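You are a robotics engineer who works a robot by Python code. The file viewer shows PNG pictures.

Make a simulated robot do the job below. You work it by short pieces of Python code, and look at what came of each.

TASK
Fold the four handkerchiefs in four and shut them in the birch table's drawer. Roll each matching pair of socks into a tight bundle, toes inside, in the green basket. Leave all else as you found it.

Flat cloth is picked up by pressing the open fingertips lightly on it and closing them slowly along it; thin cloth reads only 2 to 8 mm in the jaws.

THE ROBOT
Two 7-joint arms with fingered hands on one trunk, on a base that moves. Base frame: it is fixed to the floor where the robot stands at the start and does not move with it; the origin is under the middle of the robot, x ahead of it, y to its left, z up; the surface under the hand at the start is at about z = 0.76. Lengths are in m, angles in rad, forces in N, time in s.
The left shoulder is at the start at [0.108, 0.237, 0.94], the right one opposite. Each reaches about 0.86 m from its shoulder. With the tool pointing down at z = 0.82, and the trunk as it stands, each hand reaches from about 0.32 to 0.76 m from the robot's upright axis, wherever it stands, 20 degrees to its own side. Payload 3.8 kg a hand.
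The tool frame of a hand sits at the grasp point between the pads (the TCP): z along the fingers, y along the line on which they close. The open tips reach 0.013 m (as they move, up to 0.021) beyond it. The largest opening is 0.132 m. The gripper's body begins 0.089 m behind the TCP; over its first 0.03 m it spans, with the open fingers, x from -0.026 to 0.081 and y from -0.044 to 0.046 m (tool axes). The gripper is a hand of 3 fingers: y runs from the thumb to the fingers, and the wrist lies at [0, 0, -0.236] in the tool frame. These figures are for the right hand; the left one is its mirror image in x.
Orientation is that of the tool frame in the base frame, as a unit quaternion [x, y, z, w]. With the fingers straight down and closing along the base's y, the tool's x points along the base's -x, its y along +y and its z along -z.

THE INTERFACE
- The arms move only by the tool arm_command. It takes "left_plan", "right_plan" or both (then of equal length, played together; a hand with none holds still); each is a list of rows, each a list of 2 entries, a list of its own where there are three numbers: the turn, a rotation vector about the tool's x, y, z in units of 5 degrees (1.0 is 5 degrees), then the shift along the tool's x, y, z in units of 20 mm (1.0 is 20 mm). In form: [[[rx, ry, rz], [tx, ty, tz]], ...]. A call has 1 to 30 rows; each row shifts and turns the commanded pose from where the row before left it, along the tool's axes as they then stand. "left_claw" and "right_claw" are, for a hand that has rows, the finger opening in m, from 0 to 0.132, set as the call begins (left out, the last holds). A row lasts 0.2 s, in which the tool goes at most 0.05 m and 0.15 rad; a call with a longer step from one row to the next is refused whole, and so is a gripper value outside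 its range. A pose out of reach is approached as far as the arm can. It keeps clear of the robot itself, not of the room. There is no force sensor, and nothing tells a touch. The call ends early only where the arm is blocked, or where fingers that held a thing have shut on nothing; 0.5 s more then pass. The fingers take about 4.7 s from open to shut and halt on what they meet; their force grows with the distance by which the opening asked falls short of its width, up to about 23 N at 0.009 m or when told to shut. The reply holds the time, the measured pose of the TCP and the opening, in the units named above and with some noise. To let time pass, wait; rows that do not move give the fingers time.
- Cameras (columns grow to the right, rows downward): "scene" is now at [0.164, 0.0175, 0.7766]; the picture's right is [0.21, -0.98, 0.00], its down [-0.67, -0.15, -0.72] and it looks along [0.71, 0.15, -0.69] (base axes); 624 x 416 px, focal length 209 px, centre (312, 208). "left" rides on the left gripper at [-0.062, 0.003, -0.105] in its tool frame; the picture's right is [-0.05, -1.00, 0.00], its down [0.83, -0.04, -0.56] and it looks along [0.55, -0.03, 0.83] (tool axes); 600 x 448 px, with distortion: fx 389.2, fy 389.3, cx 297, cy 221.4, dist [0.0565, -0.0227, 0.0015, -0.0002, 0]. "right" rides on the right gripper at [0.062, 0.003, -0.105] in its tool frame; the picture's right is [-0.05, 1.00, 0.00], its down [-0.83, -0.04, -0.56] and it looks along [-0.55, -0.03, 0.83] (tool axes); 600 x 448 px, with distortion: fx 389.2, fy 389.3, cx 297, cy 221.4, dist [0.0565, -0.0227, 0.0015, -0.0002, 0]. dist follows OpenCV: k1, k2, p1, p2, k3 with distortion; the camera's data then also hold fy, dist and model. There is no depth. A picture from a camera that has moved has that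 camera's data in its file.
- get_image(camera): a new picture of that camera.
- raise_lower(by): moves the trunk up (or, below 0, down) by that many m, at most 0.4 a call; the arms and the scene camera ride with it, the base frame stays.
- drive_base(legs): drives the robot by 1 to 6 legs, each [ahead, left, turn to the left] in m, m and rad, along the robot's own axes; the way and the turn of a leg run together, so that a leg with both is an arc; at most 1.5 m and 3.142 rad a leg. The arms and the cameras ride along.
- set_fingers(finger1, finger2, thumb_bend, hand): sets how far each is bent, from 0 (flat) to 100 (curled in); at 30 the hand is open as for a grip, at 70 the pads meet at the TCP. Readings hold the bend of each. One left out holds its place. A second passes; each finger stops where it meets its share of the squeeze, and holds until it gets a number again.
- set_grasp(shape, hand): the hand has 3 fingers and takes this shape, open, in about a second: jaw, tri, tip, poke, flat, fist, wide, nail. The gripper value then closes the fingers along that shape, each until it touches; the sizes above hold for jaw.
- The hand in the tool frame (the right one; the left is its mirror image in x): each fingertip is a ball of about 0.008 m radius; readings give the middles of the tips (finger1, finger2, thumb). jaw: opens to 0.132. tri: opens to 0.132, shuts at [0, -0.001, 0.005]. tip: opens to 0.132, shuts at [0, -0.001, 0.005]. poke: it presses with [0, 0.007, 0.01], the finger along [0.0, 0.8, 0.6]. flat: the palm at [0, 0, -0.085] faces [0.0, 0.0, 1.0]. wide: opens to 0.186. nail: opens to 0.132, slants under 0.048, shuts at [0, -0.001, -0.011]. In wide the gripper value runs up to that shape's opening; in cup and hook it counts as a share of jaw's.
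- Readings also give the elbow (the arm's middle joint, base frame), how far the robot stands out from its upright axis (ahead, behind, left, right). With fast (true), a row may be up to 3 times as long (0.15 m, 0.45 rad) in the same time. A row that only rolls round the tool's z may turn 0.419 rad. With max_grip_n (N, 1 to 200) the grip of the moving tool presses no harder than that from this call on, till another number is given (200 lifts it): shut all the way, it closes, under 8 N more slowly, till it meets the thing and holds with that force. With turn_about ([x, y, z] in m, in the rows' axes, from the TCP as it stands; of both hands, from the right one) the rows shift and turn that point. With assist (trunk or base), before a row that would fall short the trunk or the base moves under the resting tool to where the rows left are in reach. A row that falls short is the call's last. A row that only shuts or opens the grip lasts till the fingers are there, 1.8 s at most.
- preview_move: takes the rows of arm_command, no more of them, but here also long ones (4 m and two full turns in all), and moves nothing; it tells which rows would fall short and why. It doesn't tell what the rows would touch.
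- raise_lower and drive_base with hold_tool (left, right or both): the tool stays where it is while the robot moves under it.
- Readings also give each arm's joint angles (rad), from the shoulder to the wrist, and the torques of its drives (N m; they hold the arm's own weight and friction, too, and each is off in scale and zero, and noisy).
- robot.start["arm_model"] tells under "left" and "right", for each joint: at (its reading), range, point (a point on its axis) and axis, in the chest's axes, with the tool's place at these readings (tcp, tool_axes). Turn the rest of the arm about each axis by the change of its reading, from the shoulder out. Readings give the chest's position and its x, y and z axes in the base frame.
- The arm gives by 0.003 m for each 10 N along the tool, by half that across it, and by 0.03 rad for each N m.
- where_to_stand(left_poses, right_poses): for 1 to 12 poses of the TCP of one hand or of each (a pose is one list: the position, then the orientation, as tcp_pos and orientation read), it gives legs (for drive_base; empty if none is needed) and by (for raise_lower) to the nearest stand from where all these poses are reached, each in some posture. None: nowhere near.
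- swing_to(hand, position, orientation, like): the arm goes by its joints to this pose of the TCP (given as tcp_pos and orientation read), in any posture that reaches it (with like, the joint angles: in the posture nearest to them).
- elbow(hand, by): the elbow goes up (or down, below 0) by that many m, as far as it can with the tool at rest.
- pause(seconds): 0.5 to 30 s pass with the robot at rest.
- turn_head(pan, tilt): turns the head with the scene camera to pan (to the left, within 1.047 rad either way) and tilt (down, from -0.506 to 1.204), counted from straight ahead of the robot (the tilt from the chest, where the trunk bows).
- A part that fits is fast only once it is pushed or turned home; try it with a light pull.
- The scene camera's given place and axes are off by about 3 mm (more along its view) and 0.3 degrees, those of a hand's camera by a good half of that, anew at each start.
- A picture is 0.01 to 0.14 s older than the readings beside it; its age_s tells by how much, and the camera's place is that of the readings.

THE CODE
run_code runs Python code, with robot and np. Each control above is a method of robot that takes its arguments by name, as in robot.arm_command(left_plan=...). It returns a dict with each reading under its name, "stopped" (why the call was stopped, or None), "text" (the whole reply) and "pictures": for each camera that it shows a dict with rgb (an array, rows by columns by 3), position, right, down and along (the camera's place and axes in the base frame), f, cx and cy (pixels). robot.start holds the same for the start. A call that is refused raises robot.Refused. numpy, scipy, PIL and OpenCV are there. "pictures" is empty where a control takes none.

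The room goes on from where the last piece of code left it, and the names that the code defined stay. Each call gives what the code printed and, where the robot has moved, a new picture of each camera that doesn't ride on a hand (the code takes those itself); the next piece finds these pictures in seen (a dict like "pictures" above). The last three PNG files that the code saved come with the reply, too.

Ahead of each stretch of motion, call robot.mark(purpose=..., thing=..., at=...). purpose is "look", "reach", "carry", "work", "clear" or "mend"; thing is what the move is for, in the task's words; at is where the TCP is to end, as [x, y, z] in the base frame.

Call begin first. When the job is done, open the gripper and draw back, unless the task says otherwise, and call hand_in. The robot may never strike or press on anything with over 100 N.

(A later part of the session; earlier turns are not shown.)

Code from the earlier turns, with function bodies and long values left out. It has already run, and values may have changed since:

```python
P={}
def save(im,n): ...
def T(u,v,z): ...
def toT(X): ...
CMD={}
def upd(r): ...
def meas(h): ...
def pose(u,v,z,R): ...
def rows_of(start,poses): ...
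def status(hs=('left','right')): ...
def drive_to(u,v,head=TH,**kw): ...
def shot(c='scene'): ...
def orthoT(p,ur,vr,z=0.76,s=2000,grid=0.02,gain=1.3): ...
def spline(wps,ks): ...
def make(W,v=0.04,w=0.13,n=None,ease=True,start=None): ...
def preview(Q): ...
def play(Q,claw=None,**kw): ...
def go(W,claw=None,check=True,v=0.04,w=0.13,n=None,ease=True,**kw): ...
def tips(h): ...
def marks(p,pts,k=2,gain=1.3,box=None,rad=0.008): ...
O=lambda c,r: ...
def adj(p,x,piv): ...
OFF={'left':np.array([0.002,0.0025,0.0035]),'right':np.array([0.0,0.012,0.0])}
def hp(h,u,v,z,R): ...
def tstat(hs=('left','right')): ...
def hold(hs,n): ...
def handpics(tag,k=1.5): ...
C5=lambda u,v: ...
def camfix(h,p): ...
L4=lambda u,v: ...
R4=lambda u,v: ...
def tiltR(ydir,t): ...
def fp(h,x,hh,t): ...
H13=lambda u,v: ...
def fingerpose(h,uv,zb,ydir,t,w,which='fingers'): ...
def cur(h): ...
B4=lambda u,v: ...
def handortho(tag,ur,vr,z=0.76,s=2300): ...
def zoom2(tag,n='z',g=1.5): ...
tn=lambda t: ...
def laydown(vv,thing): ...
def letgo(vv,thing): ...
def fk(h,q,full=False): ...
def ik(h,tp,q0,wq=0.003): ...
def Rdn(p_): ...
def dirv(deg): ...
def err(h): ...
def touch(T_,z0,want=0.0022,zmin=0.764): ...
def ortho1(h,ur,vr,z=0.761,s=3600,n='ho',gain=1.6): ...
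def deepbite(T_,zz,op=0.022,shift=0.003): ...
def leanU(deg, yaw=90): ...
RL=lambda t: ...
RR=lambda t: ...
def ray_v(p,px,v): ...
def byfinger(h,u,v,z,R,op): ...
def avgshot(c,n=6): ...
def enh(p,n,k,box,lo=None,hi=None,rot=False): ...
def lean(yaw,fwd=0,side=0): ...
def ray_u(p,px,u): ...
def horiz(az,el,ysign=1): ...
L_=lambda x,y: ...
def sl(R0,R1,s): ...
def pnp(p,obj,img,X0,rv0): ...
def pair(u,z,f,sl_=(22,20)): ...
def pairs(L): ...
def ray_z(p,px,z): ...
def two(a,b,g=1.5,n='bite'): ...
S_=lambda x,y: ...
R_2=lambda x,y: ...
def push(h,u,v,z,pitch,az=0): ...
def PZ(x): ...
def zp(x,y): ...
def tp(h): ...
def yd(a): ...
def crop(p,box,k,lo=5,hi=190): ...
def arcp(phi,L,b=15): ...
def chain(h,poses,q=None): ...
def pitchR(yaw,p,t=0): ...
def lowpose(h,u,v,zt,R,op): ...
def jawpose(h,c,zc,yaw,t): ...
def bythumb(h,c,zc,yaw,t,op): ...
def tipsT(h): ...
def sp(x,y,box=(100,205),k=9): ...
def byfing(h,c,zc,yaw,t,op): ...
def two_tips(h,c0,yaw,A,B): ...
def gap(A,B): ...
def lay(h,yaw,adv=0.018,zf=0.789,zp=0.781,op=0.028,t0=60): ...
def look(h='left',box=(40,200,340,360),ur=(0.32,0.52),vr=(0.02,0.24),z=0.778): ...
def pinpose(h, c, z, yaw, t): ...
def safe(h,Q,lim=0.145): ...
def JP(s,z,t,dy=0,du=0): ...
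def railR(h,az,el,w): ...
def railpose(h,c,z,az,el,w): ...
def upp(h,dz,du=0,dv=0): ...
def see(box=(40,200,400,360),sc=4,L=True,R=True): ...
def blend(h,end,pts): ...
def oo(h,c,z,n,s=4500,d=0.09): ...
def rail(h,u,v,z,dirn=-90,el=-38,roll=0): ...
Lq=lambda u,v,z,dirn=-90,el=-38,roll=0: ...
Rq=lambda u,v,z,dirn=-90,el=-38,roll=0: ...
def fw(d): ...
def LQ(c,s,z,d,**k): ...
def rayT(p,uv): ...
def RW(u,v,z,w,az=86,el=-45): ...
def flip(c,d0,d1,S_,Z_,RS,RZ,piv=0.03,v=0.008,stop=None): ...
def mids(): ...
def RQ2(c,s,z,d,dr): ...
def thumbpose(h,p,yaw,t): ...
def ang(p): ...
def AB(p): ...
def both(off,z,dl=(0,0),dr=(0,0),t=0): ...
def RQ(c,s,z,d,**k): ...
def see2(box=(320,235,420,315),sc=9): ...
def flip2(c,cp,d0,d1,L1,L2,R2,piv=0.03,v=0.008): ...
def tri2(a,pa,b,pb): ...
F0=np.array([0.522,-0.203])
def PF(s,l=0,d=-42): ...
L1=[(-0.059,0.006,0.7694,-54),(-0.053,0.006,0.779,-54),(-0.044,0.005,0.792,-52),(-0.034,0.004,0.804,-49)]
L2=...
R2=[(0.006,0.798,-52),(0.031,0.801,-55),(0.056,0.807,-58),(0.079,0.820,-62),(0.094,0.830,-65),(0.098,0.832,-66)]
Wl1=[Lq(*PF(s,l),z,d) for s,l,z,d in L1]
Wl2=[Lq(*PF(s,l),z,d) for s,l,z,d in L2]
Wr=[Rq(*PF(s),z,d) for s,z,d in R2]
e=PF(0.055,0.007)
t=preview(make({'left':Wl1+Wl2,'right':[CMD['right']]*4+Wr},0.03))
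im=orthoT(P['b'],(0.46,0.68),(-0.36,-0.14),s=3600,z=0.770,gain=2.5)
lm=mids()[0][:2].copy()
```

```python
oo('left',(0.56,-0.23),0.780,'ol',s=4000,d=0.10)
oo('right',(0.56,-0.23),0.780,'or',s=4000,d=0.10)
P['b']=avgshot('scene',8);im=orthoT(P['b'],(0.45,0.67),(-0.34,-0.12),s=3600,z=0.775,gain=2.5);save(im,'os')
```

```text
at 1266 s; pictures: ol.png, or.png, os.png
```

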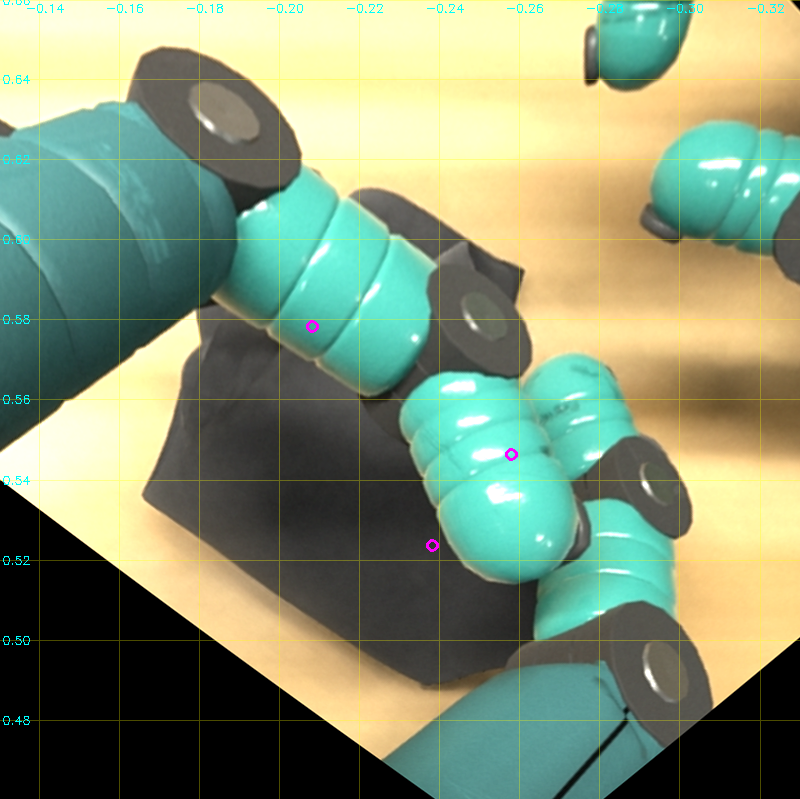

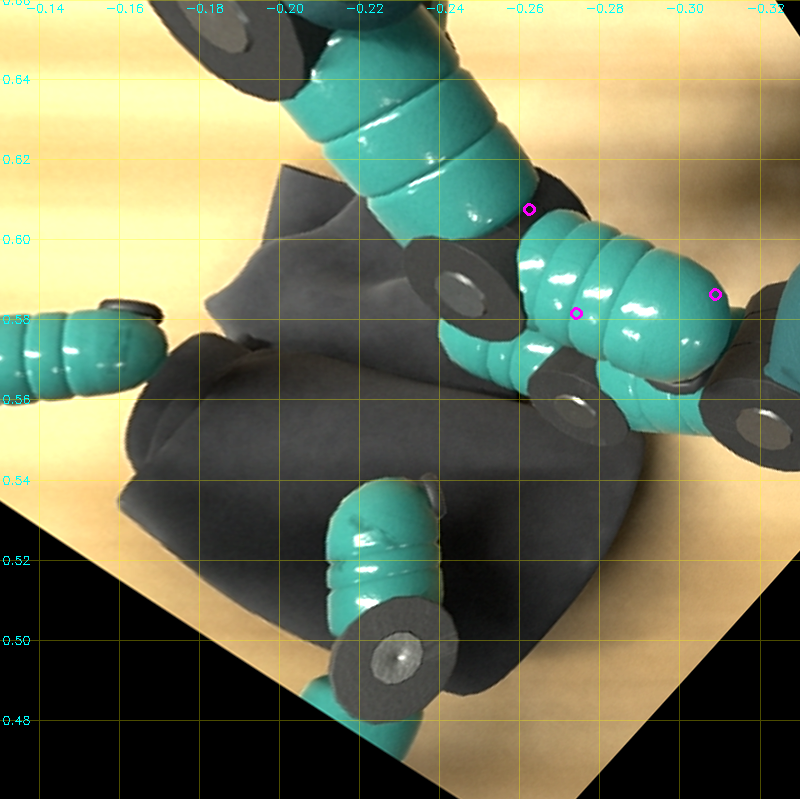

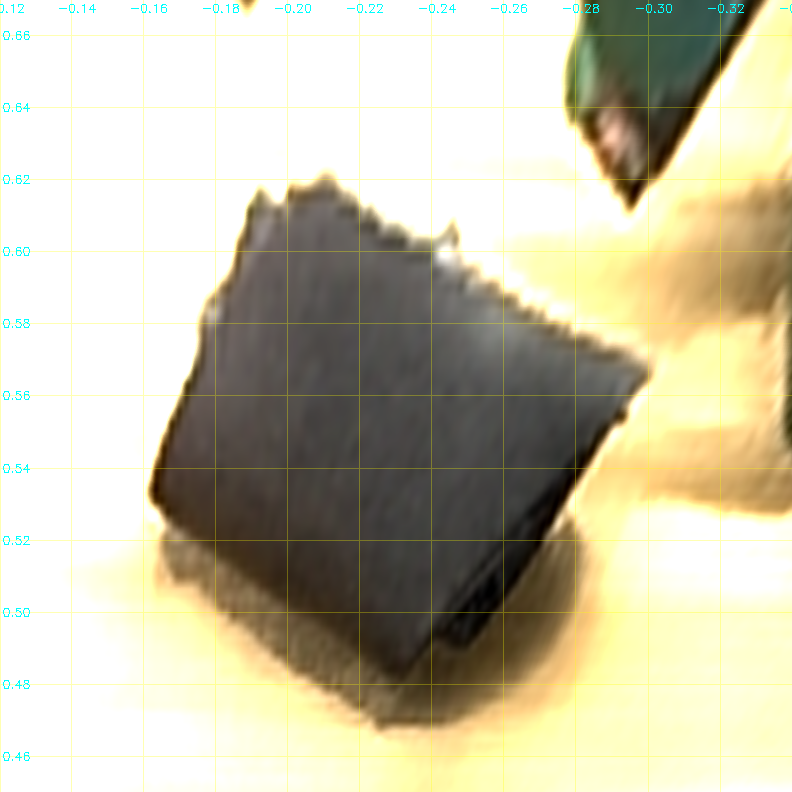

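```python
F0=np.array([0.5625,-0.2375]);RC=np.array([0.512,-0.201])
def PF(s,l=0,d=-22): return F0+fw(d)*s+fw(d+90)*l
d0=-34
e=RC+fw(d0)*-0.020
robot.mark(purpose='mend',thing='dark socks',at=list(T(e[0],e[1],0.769)))
Lw=[LQ(RC,0.030,0.831,d0),LQ(RC,0.006,0.826,d0),LQ(RC,-0.012,0.811,d0),LQ(RC,-0.020,0.788,d0),LQ(RC,-0.021,0.7694,d0)]
Rw=[Rq(*PF(0.022,-0.010),0.832,-62),Rq(*PF(0.002,-0.003),0.830,-56),Rq(*PF(-0.012,0.002),0.822,-52),Rq(*PF(-0.017,0.003),0.810,-50),Rq(*PF(-0.018,0.003),0.797,-50)]
r=go({'left':Lw,'right':Rw},v=0.012)
if r:
    print(tipsT('right')[1:],tipsT('left')[1:],err('right'),err('left'))
    see2((300,195,440,300),7)
    oo('left',(0.53,-0.22),0.775,'ol')
```

```text
[[ 0.5569 -0.218   0.7959]
 [ 0.535  -0.2366  0.7962]] [[ 0.5093 -0.1652  0.7709]
 [ 0.4772 -0.214   0.7701]] [-9.16978154e-04  3.98886398e-04  4.04993354e-06] [-0.00111912 -0.00086706  0.00097584]
at 1269 s; pictures: scene, ll.png, z_now.png, ol.png
```

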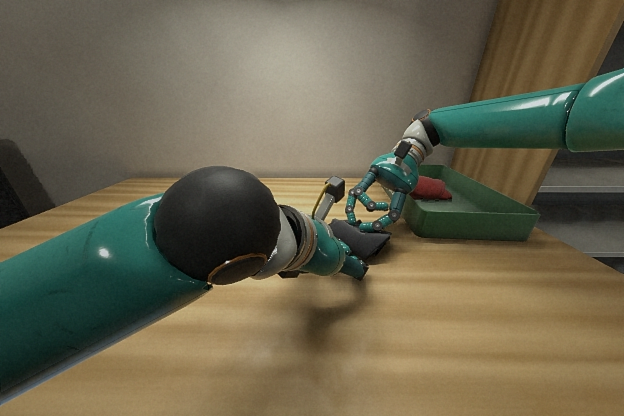

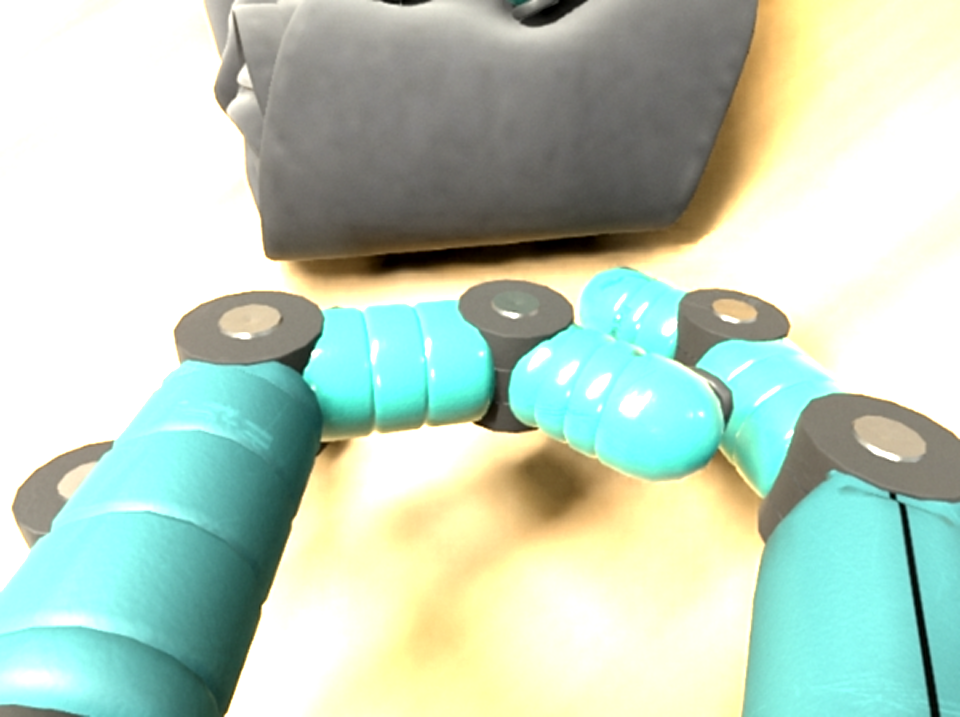

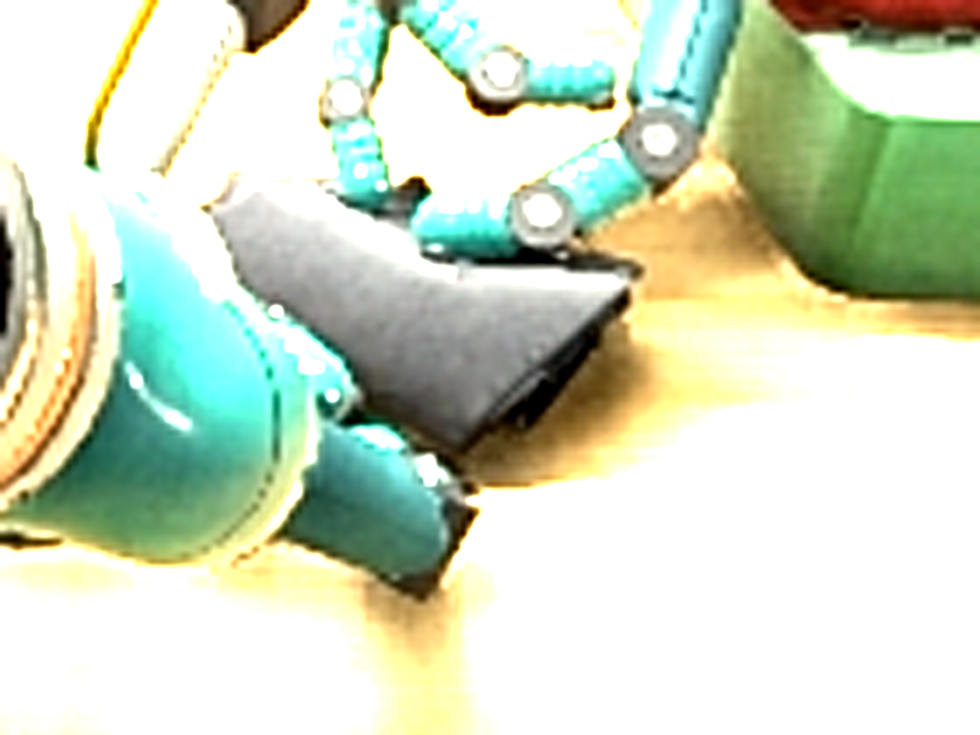

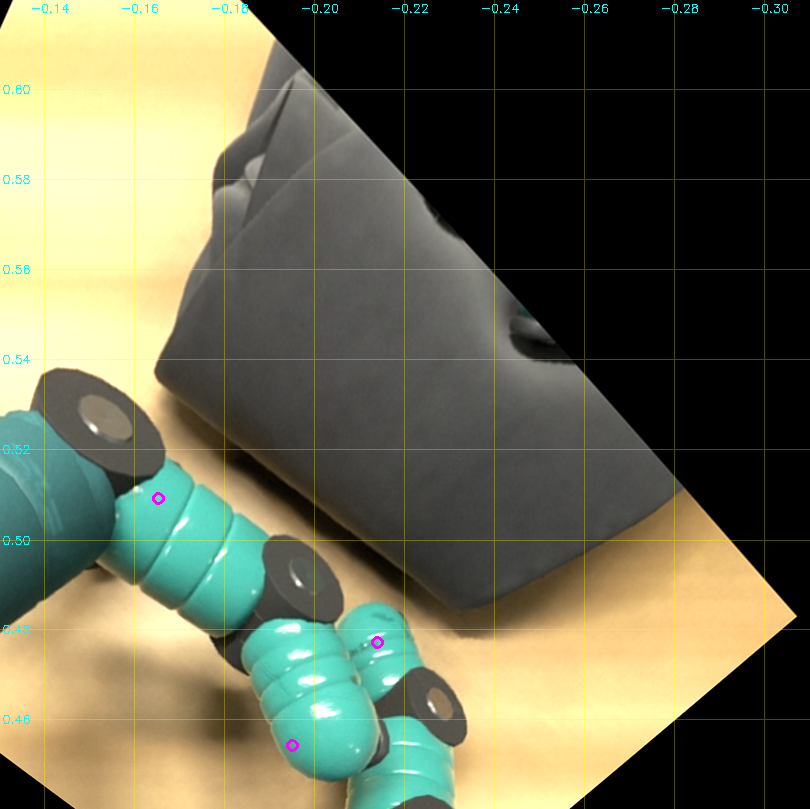

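```python
L1=[(-0.060,0.015,0.7694,-37),(-0.054,0.013,0.779,-36),(-0.046,0.011,0.792,-33),(-0.037,0.009,0.804,-30)]
L2=[(-0.024,0.007,0.814,-27),(-0.007,0.005,0.821,-24),(0.013,0.004,0.824,-21),(0.033,0.004,0.822,-18),(0.052,0.005,0.815,-15),(0.068,0.007,0.807,-13),(0.080,0.009,0.803,-12)]
R2=[(0.002,0.002,0.801,-52),(0.028,0.0,0.804,-55),(0.056,-0.003,0.814,-60),(0.079,-0.008,0.832,-65),(0.093,-0.014,0.850,-69),(0.099,-0.018,0.864,-72),(0.101,-0.020,0.872,-73)]
Wl1=[Lq(*PF(s,l),z,d) for s,l,z,d in L1];Wl2=[Lq(*PF(s,l),z,d) for s,l,z,d in L2];Wr=[Rq(*PF(s,l),z,d) for s,l,z,d in R2]
e=PF(0.080,0.009)
robot.mark(purpose='mend',thing='dark socks',at=list(T(e[0],e[1],0.803)))
t=preview(make({'left':Wl1+Wl2,'right':[CMD['right']]*4+Wr},0.03));print(t[:600])
if 'every row is in reach' in t:
    r=go({'left':Wl1},v=0.008)
    if r: r=go({'left':Wl2,'right':Wr},v=0.008)
    print(tipsT('right')[1:],tipsT('left')[1:],err('right'),err('left'))
    see2((300,175,440,280),7)
```

```text
right hand would fall short: row 6 (row 6: the arm is stretched; short by 0.014 m and 0.035 rad; another posture of the arm reaches the last pose; with assist the robot looks for a place from which the rows are in reach)
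left fingertips at the last pose, as now bent (base frame): [[0.549, -0.376, 0.839], [0.596, -0.335, 0.801], [0.575, -0.389, 0.799]]
right fingertips at the last pose, as now bent (base frame): [[0.569, -0.444, 0.908], [0.603, -0.406, 0.872], [0.575, -0.41, 0.872]]
at 1269 s; pictures: scene
```

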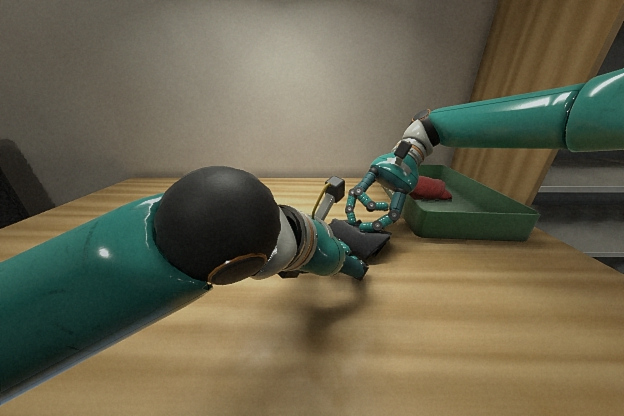

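```python
R2=[(0.002,0.002,0.801,-55),(0.028,0.0,0.804,-63),(0.056,-0.003,0.814,-71),(0.079,-0.008,0.832,-77),(0.093,-0.014,0.850,-81),(0.099,-0.018,0.864,-83),(0.101,-0.020,0.872,-84)]
Wr=[Rq(*PF(s,l),z,d) for s,l,z,d in R2]
t=preview(make({'left':Wl1+Wl2,'right':[CMD['right']]*4+Wr},0.03));print(t[:600])
if 'every row is in reach' in t:
    r=go({'left':Wl1},v=0.008)
    if r: r=go({'left':Wl2,'right':Wr},v=0.008)
    print(tipsT('right')[1:],tipsT('left')[1:],err('right'),err('left'))
    see2((300,175,440,280),7)
```

```text
every row is in reach
left fingertips at the last pose, as now bent (base frame): [[0.548, -0.377, 0.839], [0.596, -0.335, 0.801], [0.575, -0.39, 0.799]]
right fingertips at the last pose, as now bent (base frame): [[0.563, -0.44, 0.908], [0.604, -0.408, 0.872], [0.575, -0.408, 0.871]]
[[ 0.6622 -0.2918  0.8711]
 [ 0.6336 -0.2953  0.8715]] [[ 0.6445 -0.2306  0.8034]
 [ 0.633  -0.2879  0.8023]] [-0.00084764  0.00011291  0.00020405] [-0.00085283 -0.00048394 -0.00012416]
at 1278 s; pictures: scene, rr.png, ll.png, z_now.png
```

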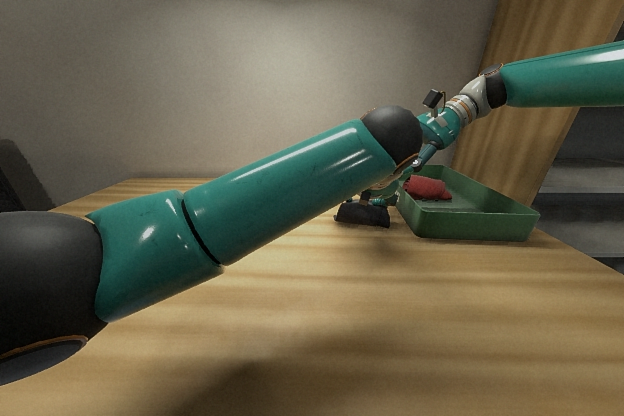

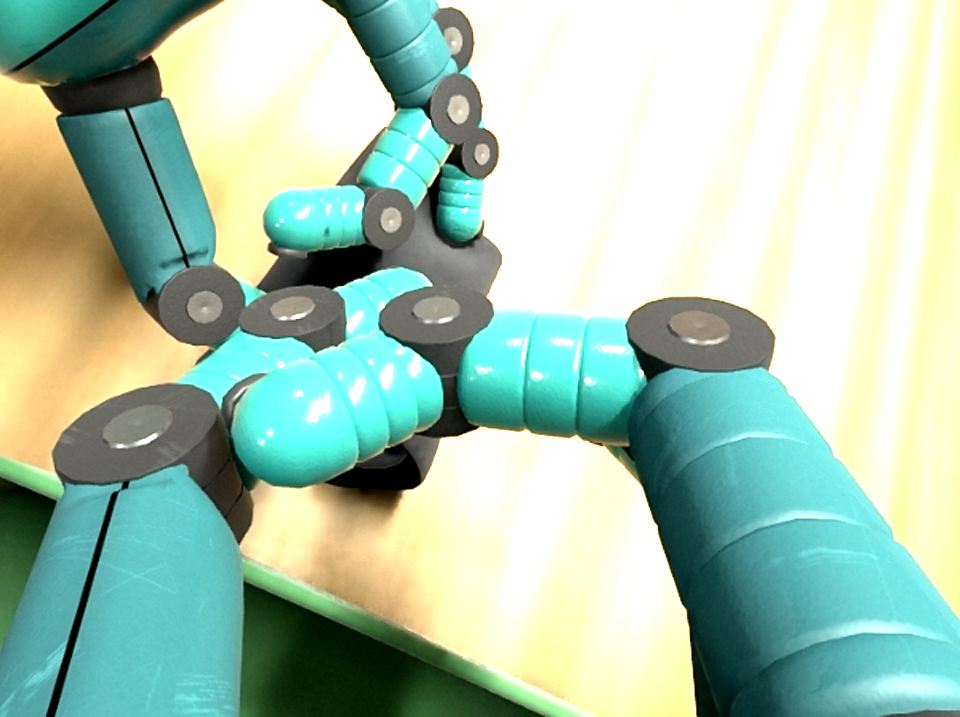

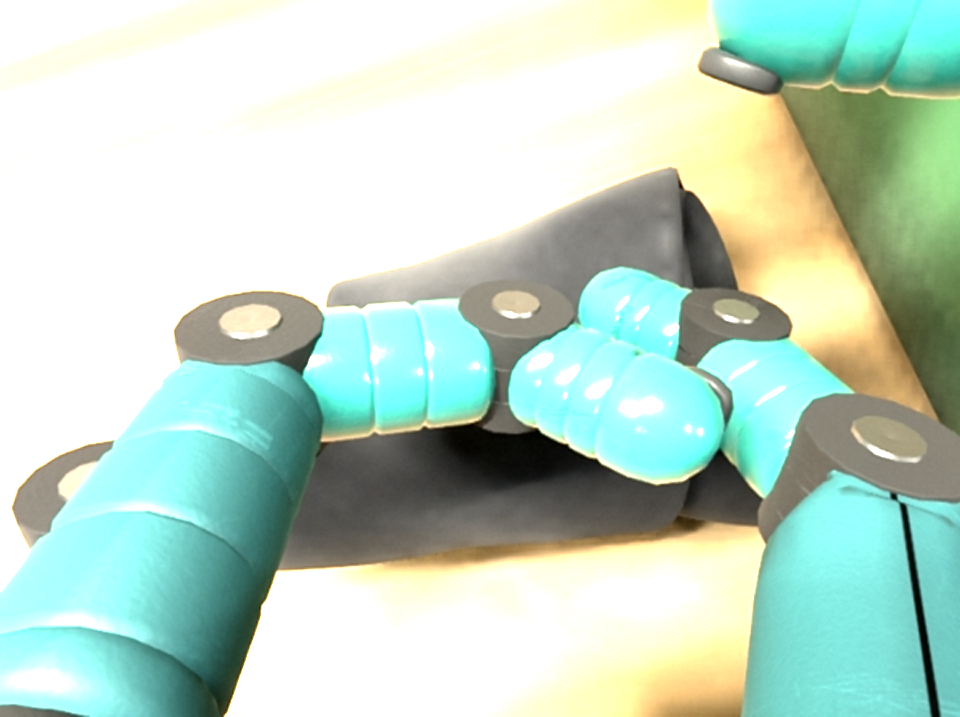

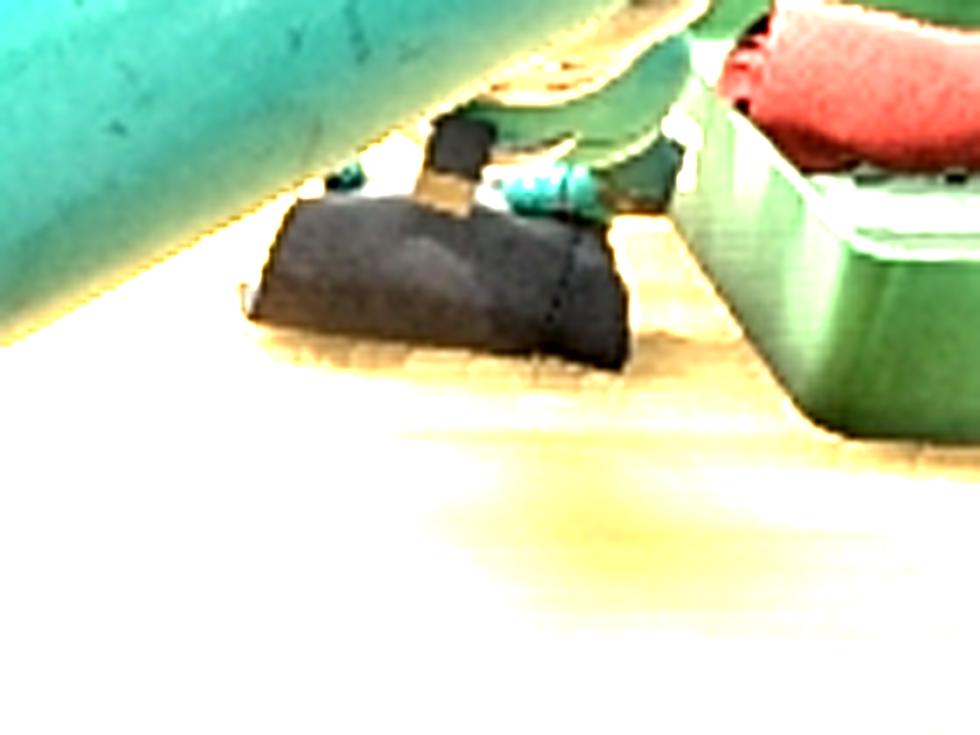

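```python
oo('left',(0.63,-0.26),0.785,'ol',s=4000,d=0.10)
oo('right',(0.63,-0.26),0.785,'or',s=4000,d=0.10)
P['a2']=avgshot('right',4);enh(P['a2'],'rr',4,(120,70,360,330),lo=8,hi=80)
```

```text
at 1278 s; pictures: ol.png, or.png, rr.png
```

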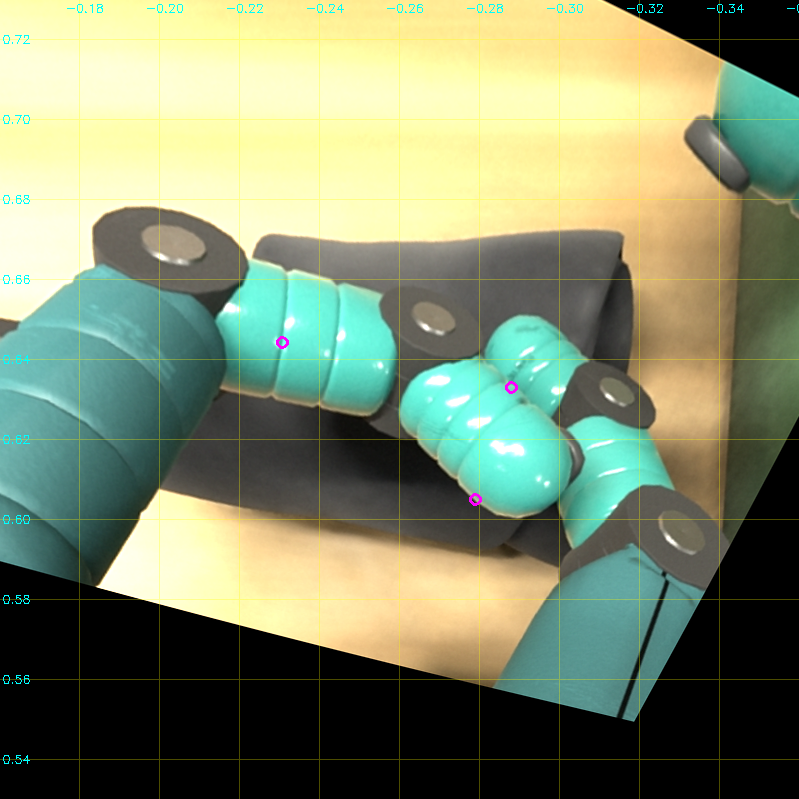

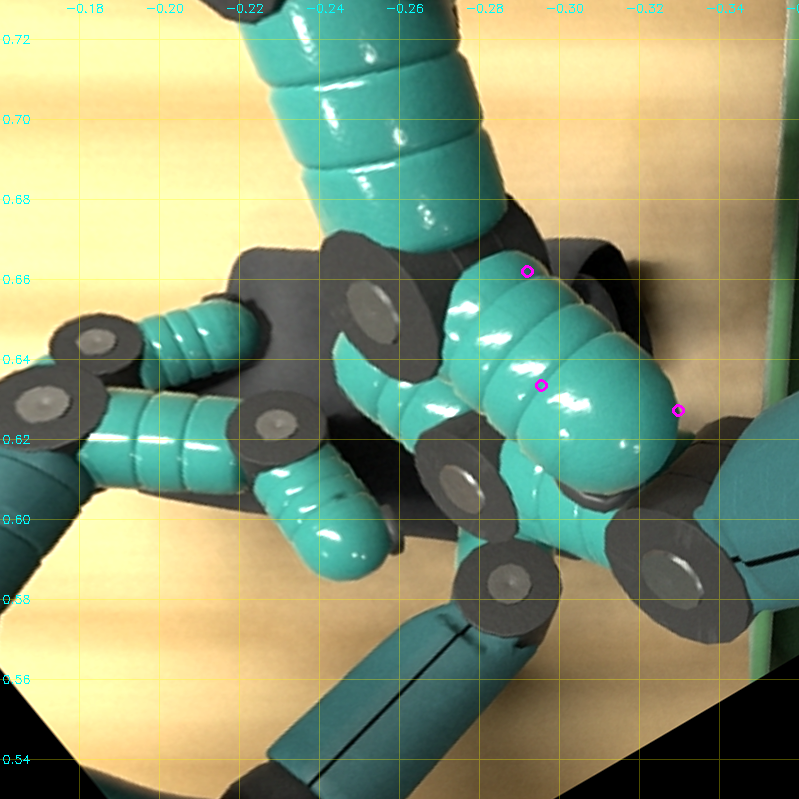

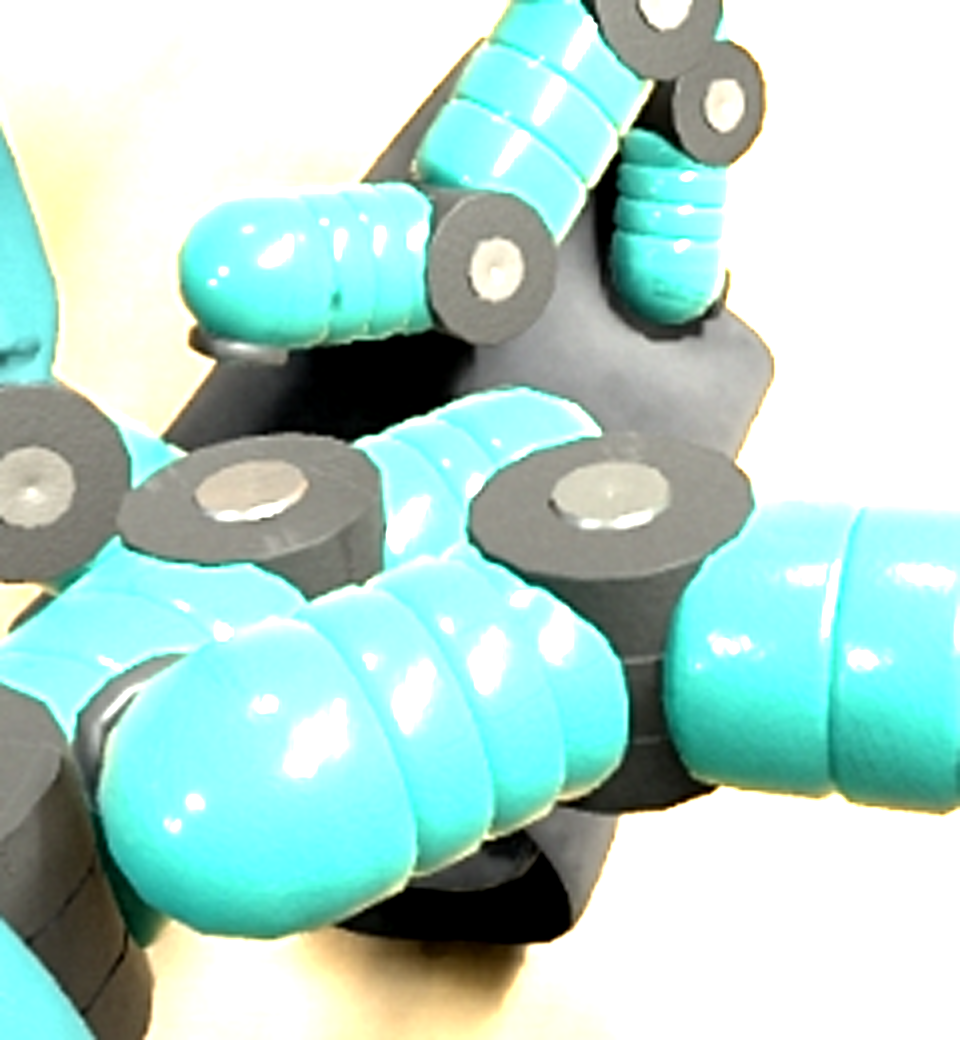

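```python
lm=mids()[0][:2].copy()
e=lm+fw(-8)*0.017
robot.mark(purpose='work',thing='dark socks',at=list(T(e[0],e[1],0.812)))
r=go({'left':[Lq(*(lm+fw(-8)*0.008),0.801,-11),Lq(*(lm+fw(-8)*0.016),0.799,-10)]},v=0.005)
P['c1']=avgshot('scene',6);enh(P['c1'],'z1',9,(315,180,425,250),lo=8,hi=70)
r=go({'left':[Lq(*e,0.806,-10),Lq(*e,0.812,-10)]},v=0.003)
P['c2']=avgshot('scene',6);enh(P['c2'],'z2',9,(315,180,425,250),lo=8,hi=70)
oo('left',(0.64,-0.26),0.785,'ol',s=4000,d=0.10)
print(tipsT('left')[1:])
```

```text
[[ 0.6589 -0.2317  0.8121]
 [ 0.6499 -0.2895  0.8108]]
at 1282 s; pictures: scene, z1.png, z2.png, ol.png
```

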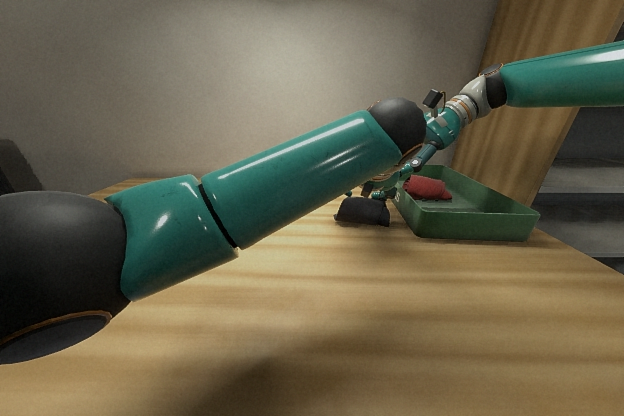

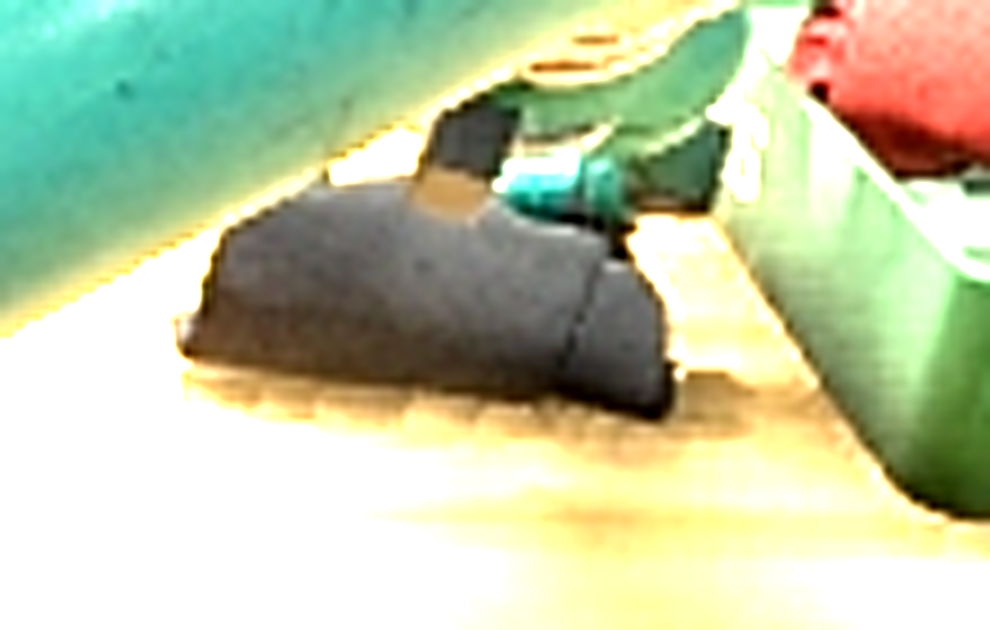

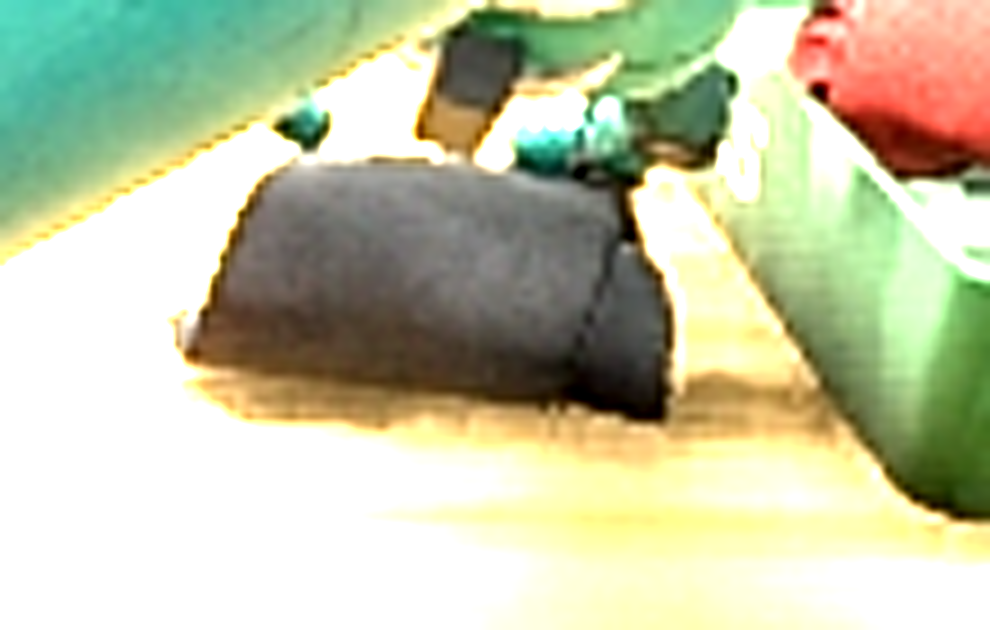

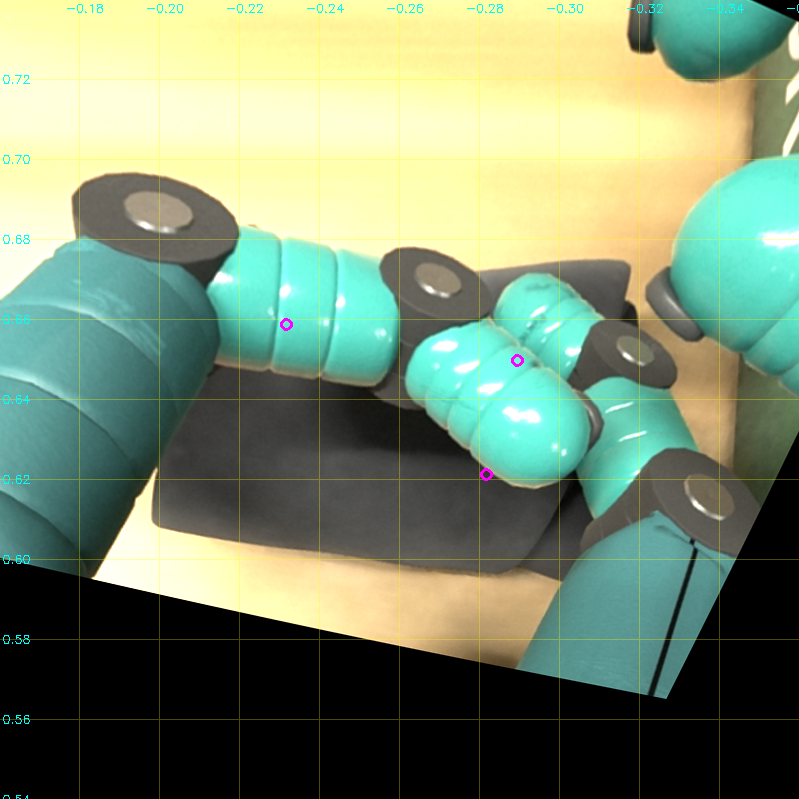

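```python
lm=mids()[0][:2].copy()
robot.mark(purpose='clear',thing='dark socks',at=list(T(lm[0]-0.012,lm[1]+0.006,0.836)))
r=go({'left':[Lq(lm[0]-0.001,lm[1],0.822,-10),Lq(lm[0]-0.012,lm[1]+0.006,0.836,-11)]},v=0.005)
P['c3']=avgshot('scene',6);enh(P['c3'],'z2',9,(315,180,425,250),lo=8,hi=70)
oo('left',(0.64,-0.26),0.785,'ol',s=4000,d=0.10)
oo('right',(0.64,-0.26),0.785,'or',s=4000,d=0.10)
```

```text
at 1284 s; pictures: scene, z2.png, ol.png, or.png
```

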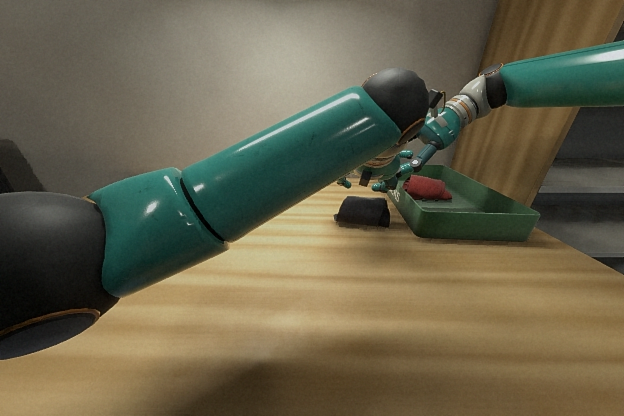

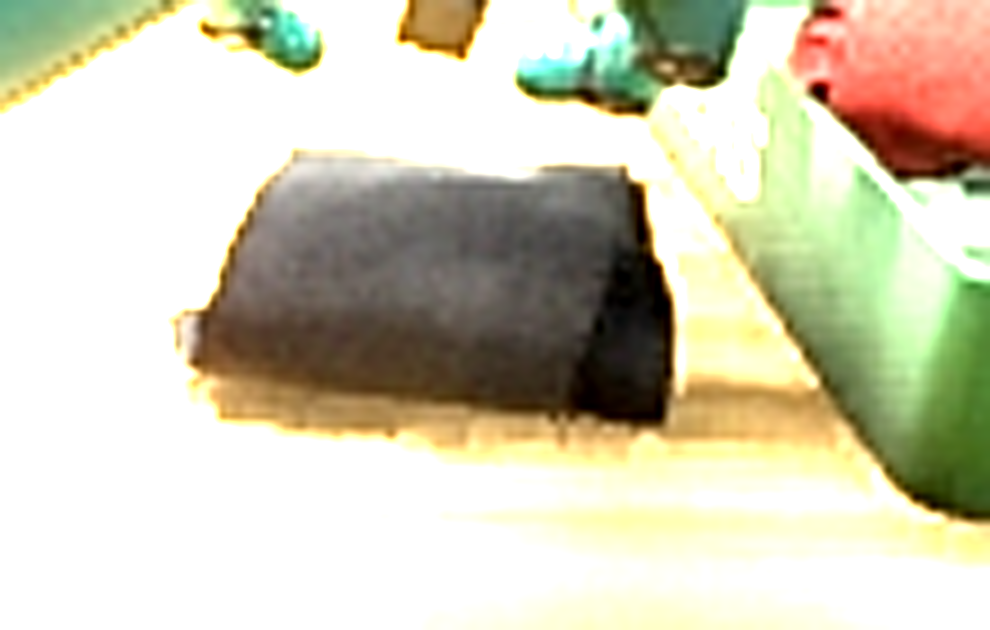

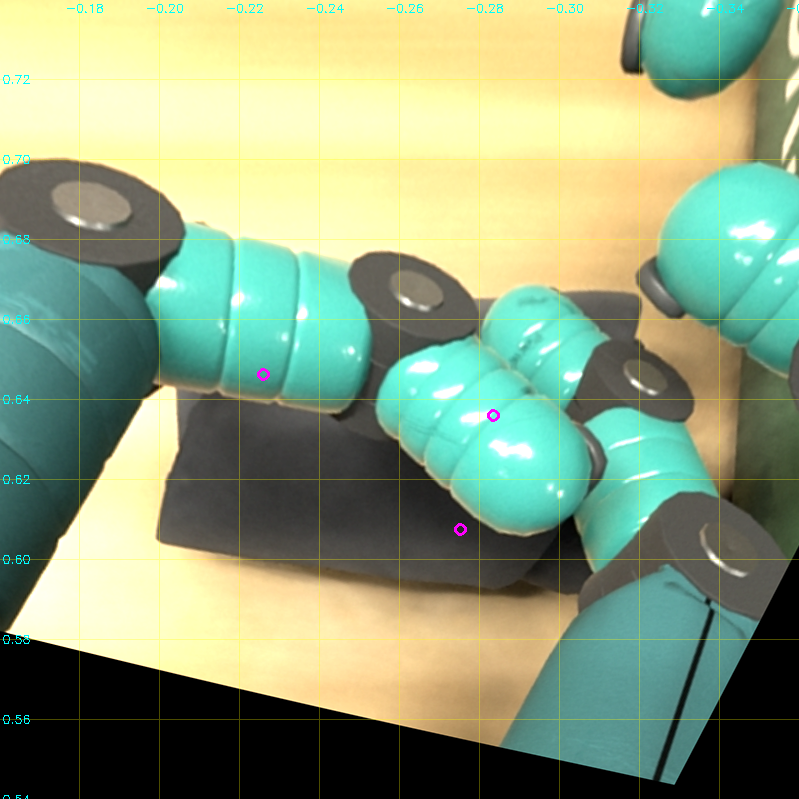

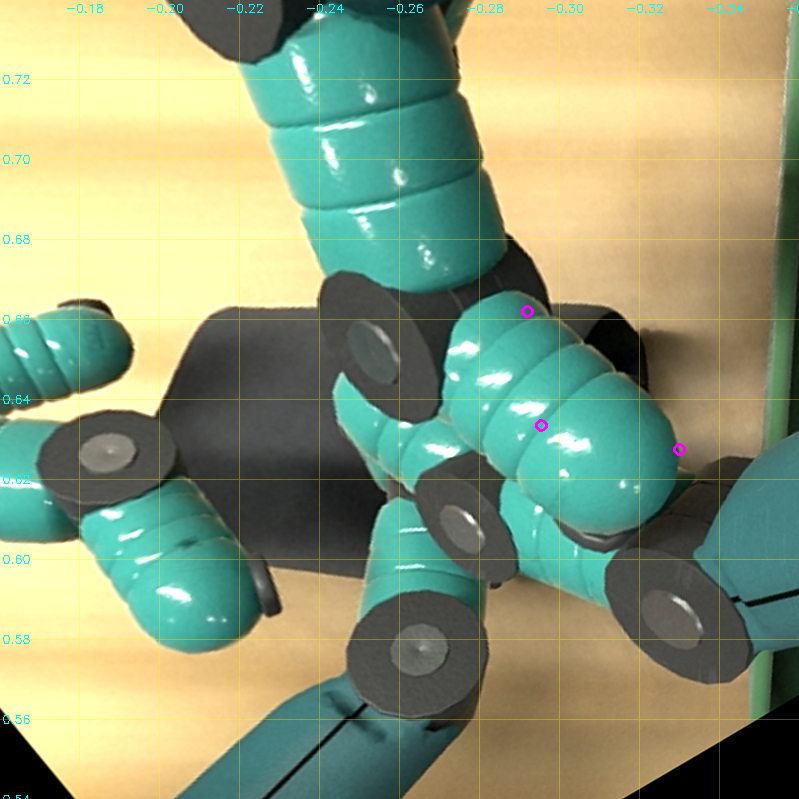

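```python
cD=np.array([0.628,-0.256]);yawD=-4
endL=jawpose('left',(0.48,0.15),0.99,68,0)
Wl=blend('left',endL,[(0.605,-0.20,0.86),(0.55,-0.07,0.92),(0.50,0.07,0.97)])
endR=jawpose('right',cD,0.845,yawD,0)
p0=CMD['right']
Wr=[p0]+blend('right',endR,[(0.645,-0.285,0.873),(0.635,-0.268,0.865)])
robot.mark(purpose='reach',thing='dark socks',at=list(endR[0]))
r=go({'left':Wl,'right':Wr},claw={'left':0.10,'right':0.094},v=0.035,w=0.11)
if r:
    print(tipsT('right'),err('right'),err('left'))
    P['a2']=avgshot('right',3);enh(P['a2'],'rr',1.6,(0,0,600,448),lo=8,hi=120)
    oo('right',(0.63,-0.26),0.785,'or',s=4000,d=0.10)
```

```text
[[ 0.6843 -0.2487  0.8435]
 [ 0.6802 -0.272   0.8448]
 [ 0.5724 -0.2522  0.8458]] [-0.0005523  -0.00010341  0.0003    ] [-1.81871047e-04 -7.44214647e-05  7.00000000e-04]
at 1288 s; pictures: scene, rr.png, or.png
```

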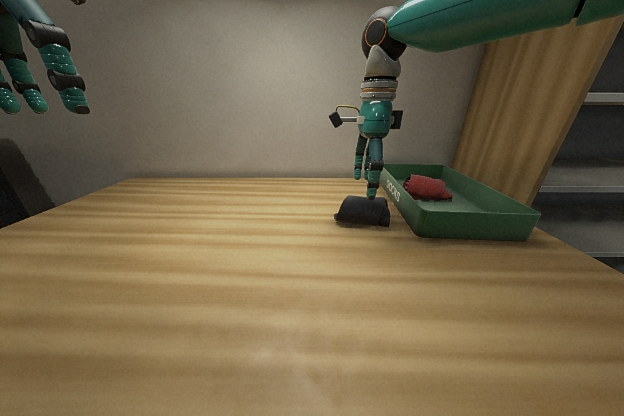

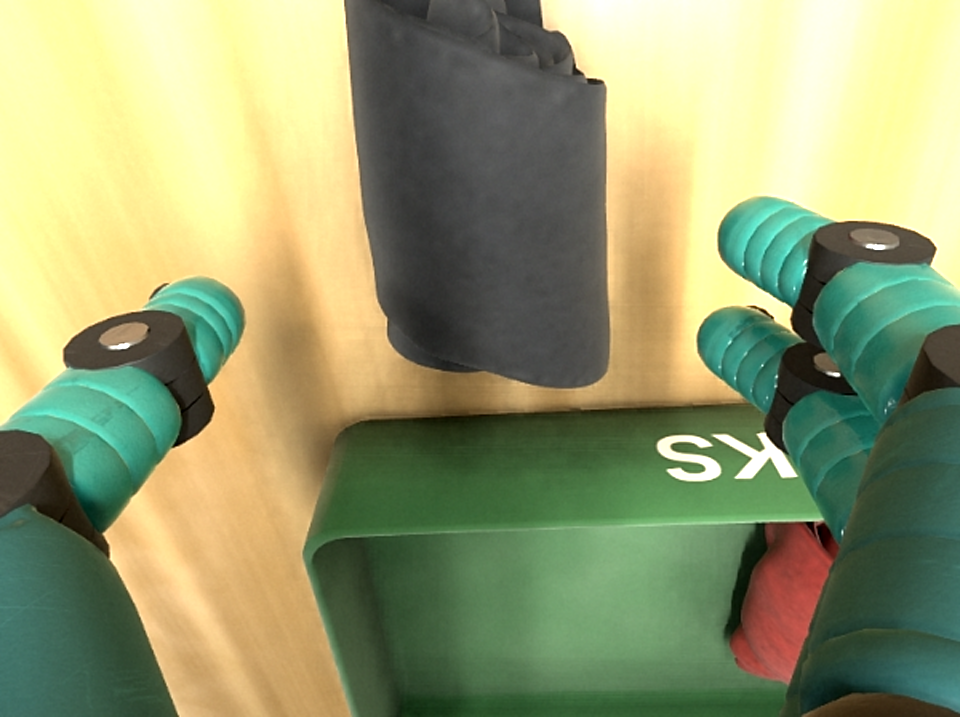

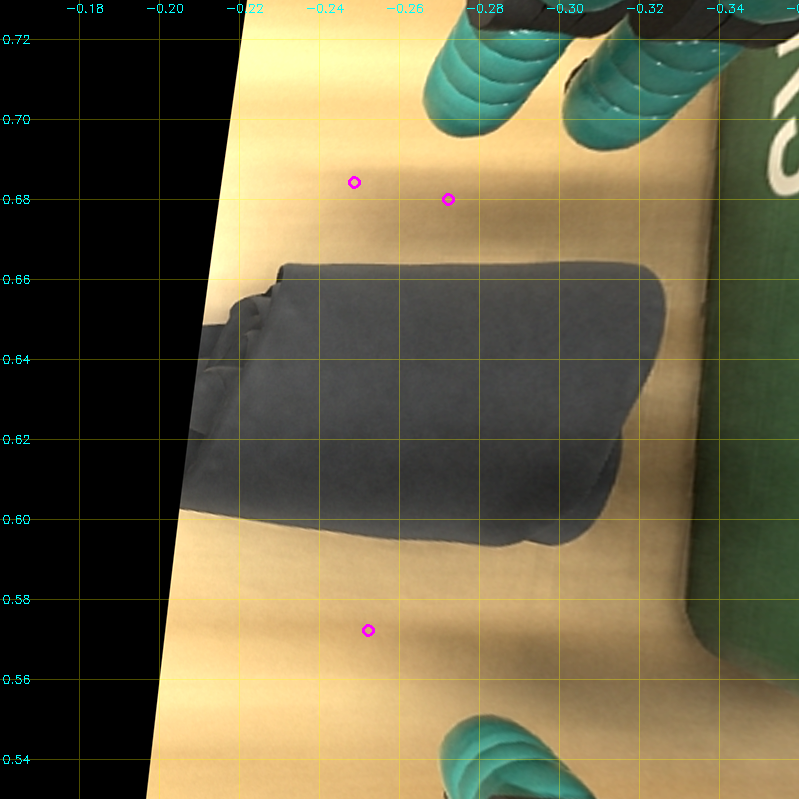

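```python
def tipsat(pose,h='right'):
    m=meas(h);loc=m[1].inv().apply(tips(h)-m[0]);return np.round(toT(pose[0]+pose[1].apply(loc)),4)
cD=np.array([0.630,-0.259])
for t in (12,-12): print(t,tipsat(jawpose('right',cD,0.7805,-3,t)))
```

```text
12 [[ 0.6852 -0.2623  0.7672]
 [ 0.6818 -0.2857  0.7688]
 [ 0.5762 -0.2683  0.7924]]
-12 [[ 0.6859 -0.2623  0.7905]
 [ 0.682  -0.2857  0.7912]
 [ 0.576  -0.2683  0.7694]]
at 1288 s; pictures: none, as the robot has not moved
```

```python
print(OFF['right'],tipsat(jawpose('right',cD,0.7805,-3,-12))+OFF['right'])
endR=jawpose('right',cD,0.7808,-3,-12)
robot.mark(purpose='reach',thing='dark socks',at=list(endR[0]))
r=go({'right':[jawpose('right',cD,0.812,-3,-9),endR]},v=0.016)
if r:
    print(tipsT('right'),err('right'))
    r=upd(robot.set_fingers(finger1=60,finger2=60,thumb_bend=60,hand='right'))
    print(tipsT('right'),err('right'))
    P['a2']=avgshot('right',3);enh(P['a2'],'rr',1.6,(0,0,600,448),lo=8,hi=120)
    P['c3']=avgshot('scene',6);enh(P['c3'],'z2',9,(315,170,425,240),lo=8,hi=70)
```

```text
[0.    0.012 0.   ] [[ 0.6859 -0.2503  0.7905]
 [ 0.682  -0.2737  0.7912]
 [ 0.576  -0.2563  0.7694]]
[[ 0.6857 -0.2508  0.791 ]
 [ 0.6818 -0.2742  0.7917]
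 [ 0.5758 -0.2562  0.7701]] [-0.00019442 -0.00017046  0.00029438]
[[ 0.6559 -0.2487  0.7851]
 [ 0.6549 -0.2727  0.7859]
 [ 0.6051 -0.2577  0.7768]] [-0.00019442 -0.00017046  0.00059438]
at 1291 s; pictures: scene, rr.png, z2.png
```

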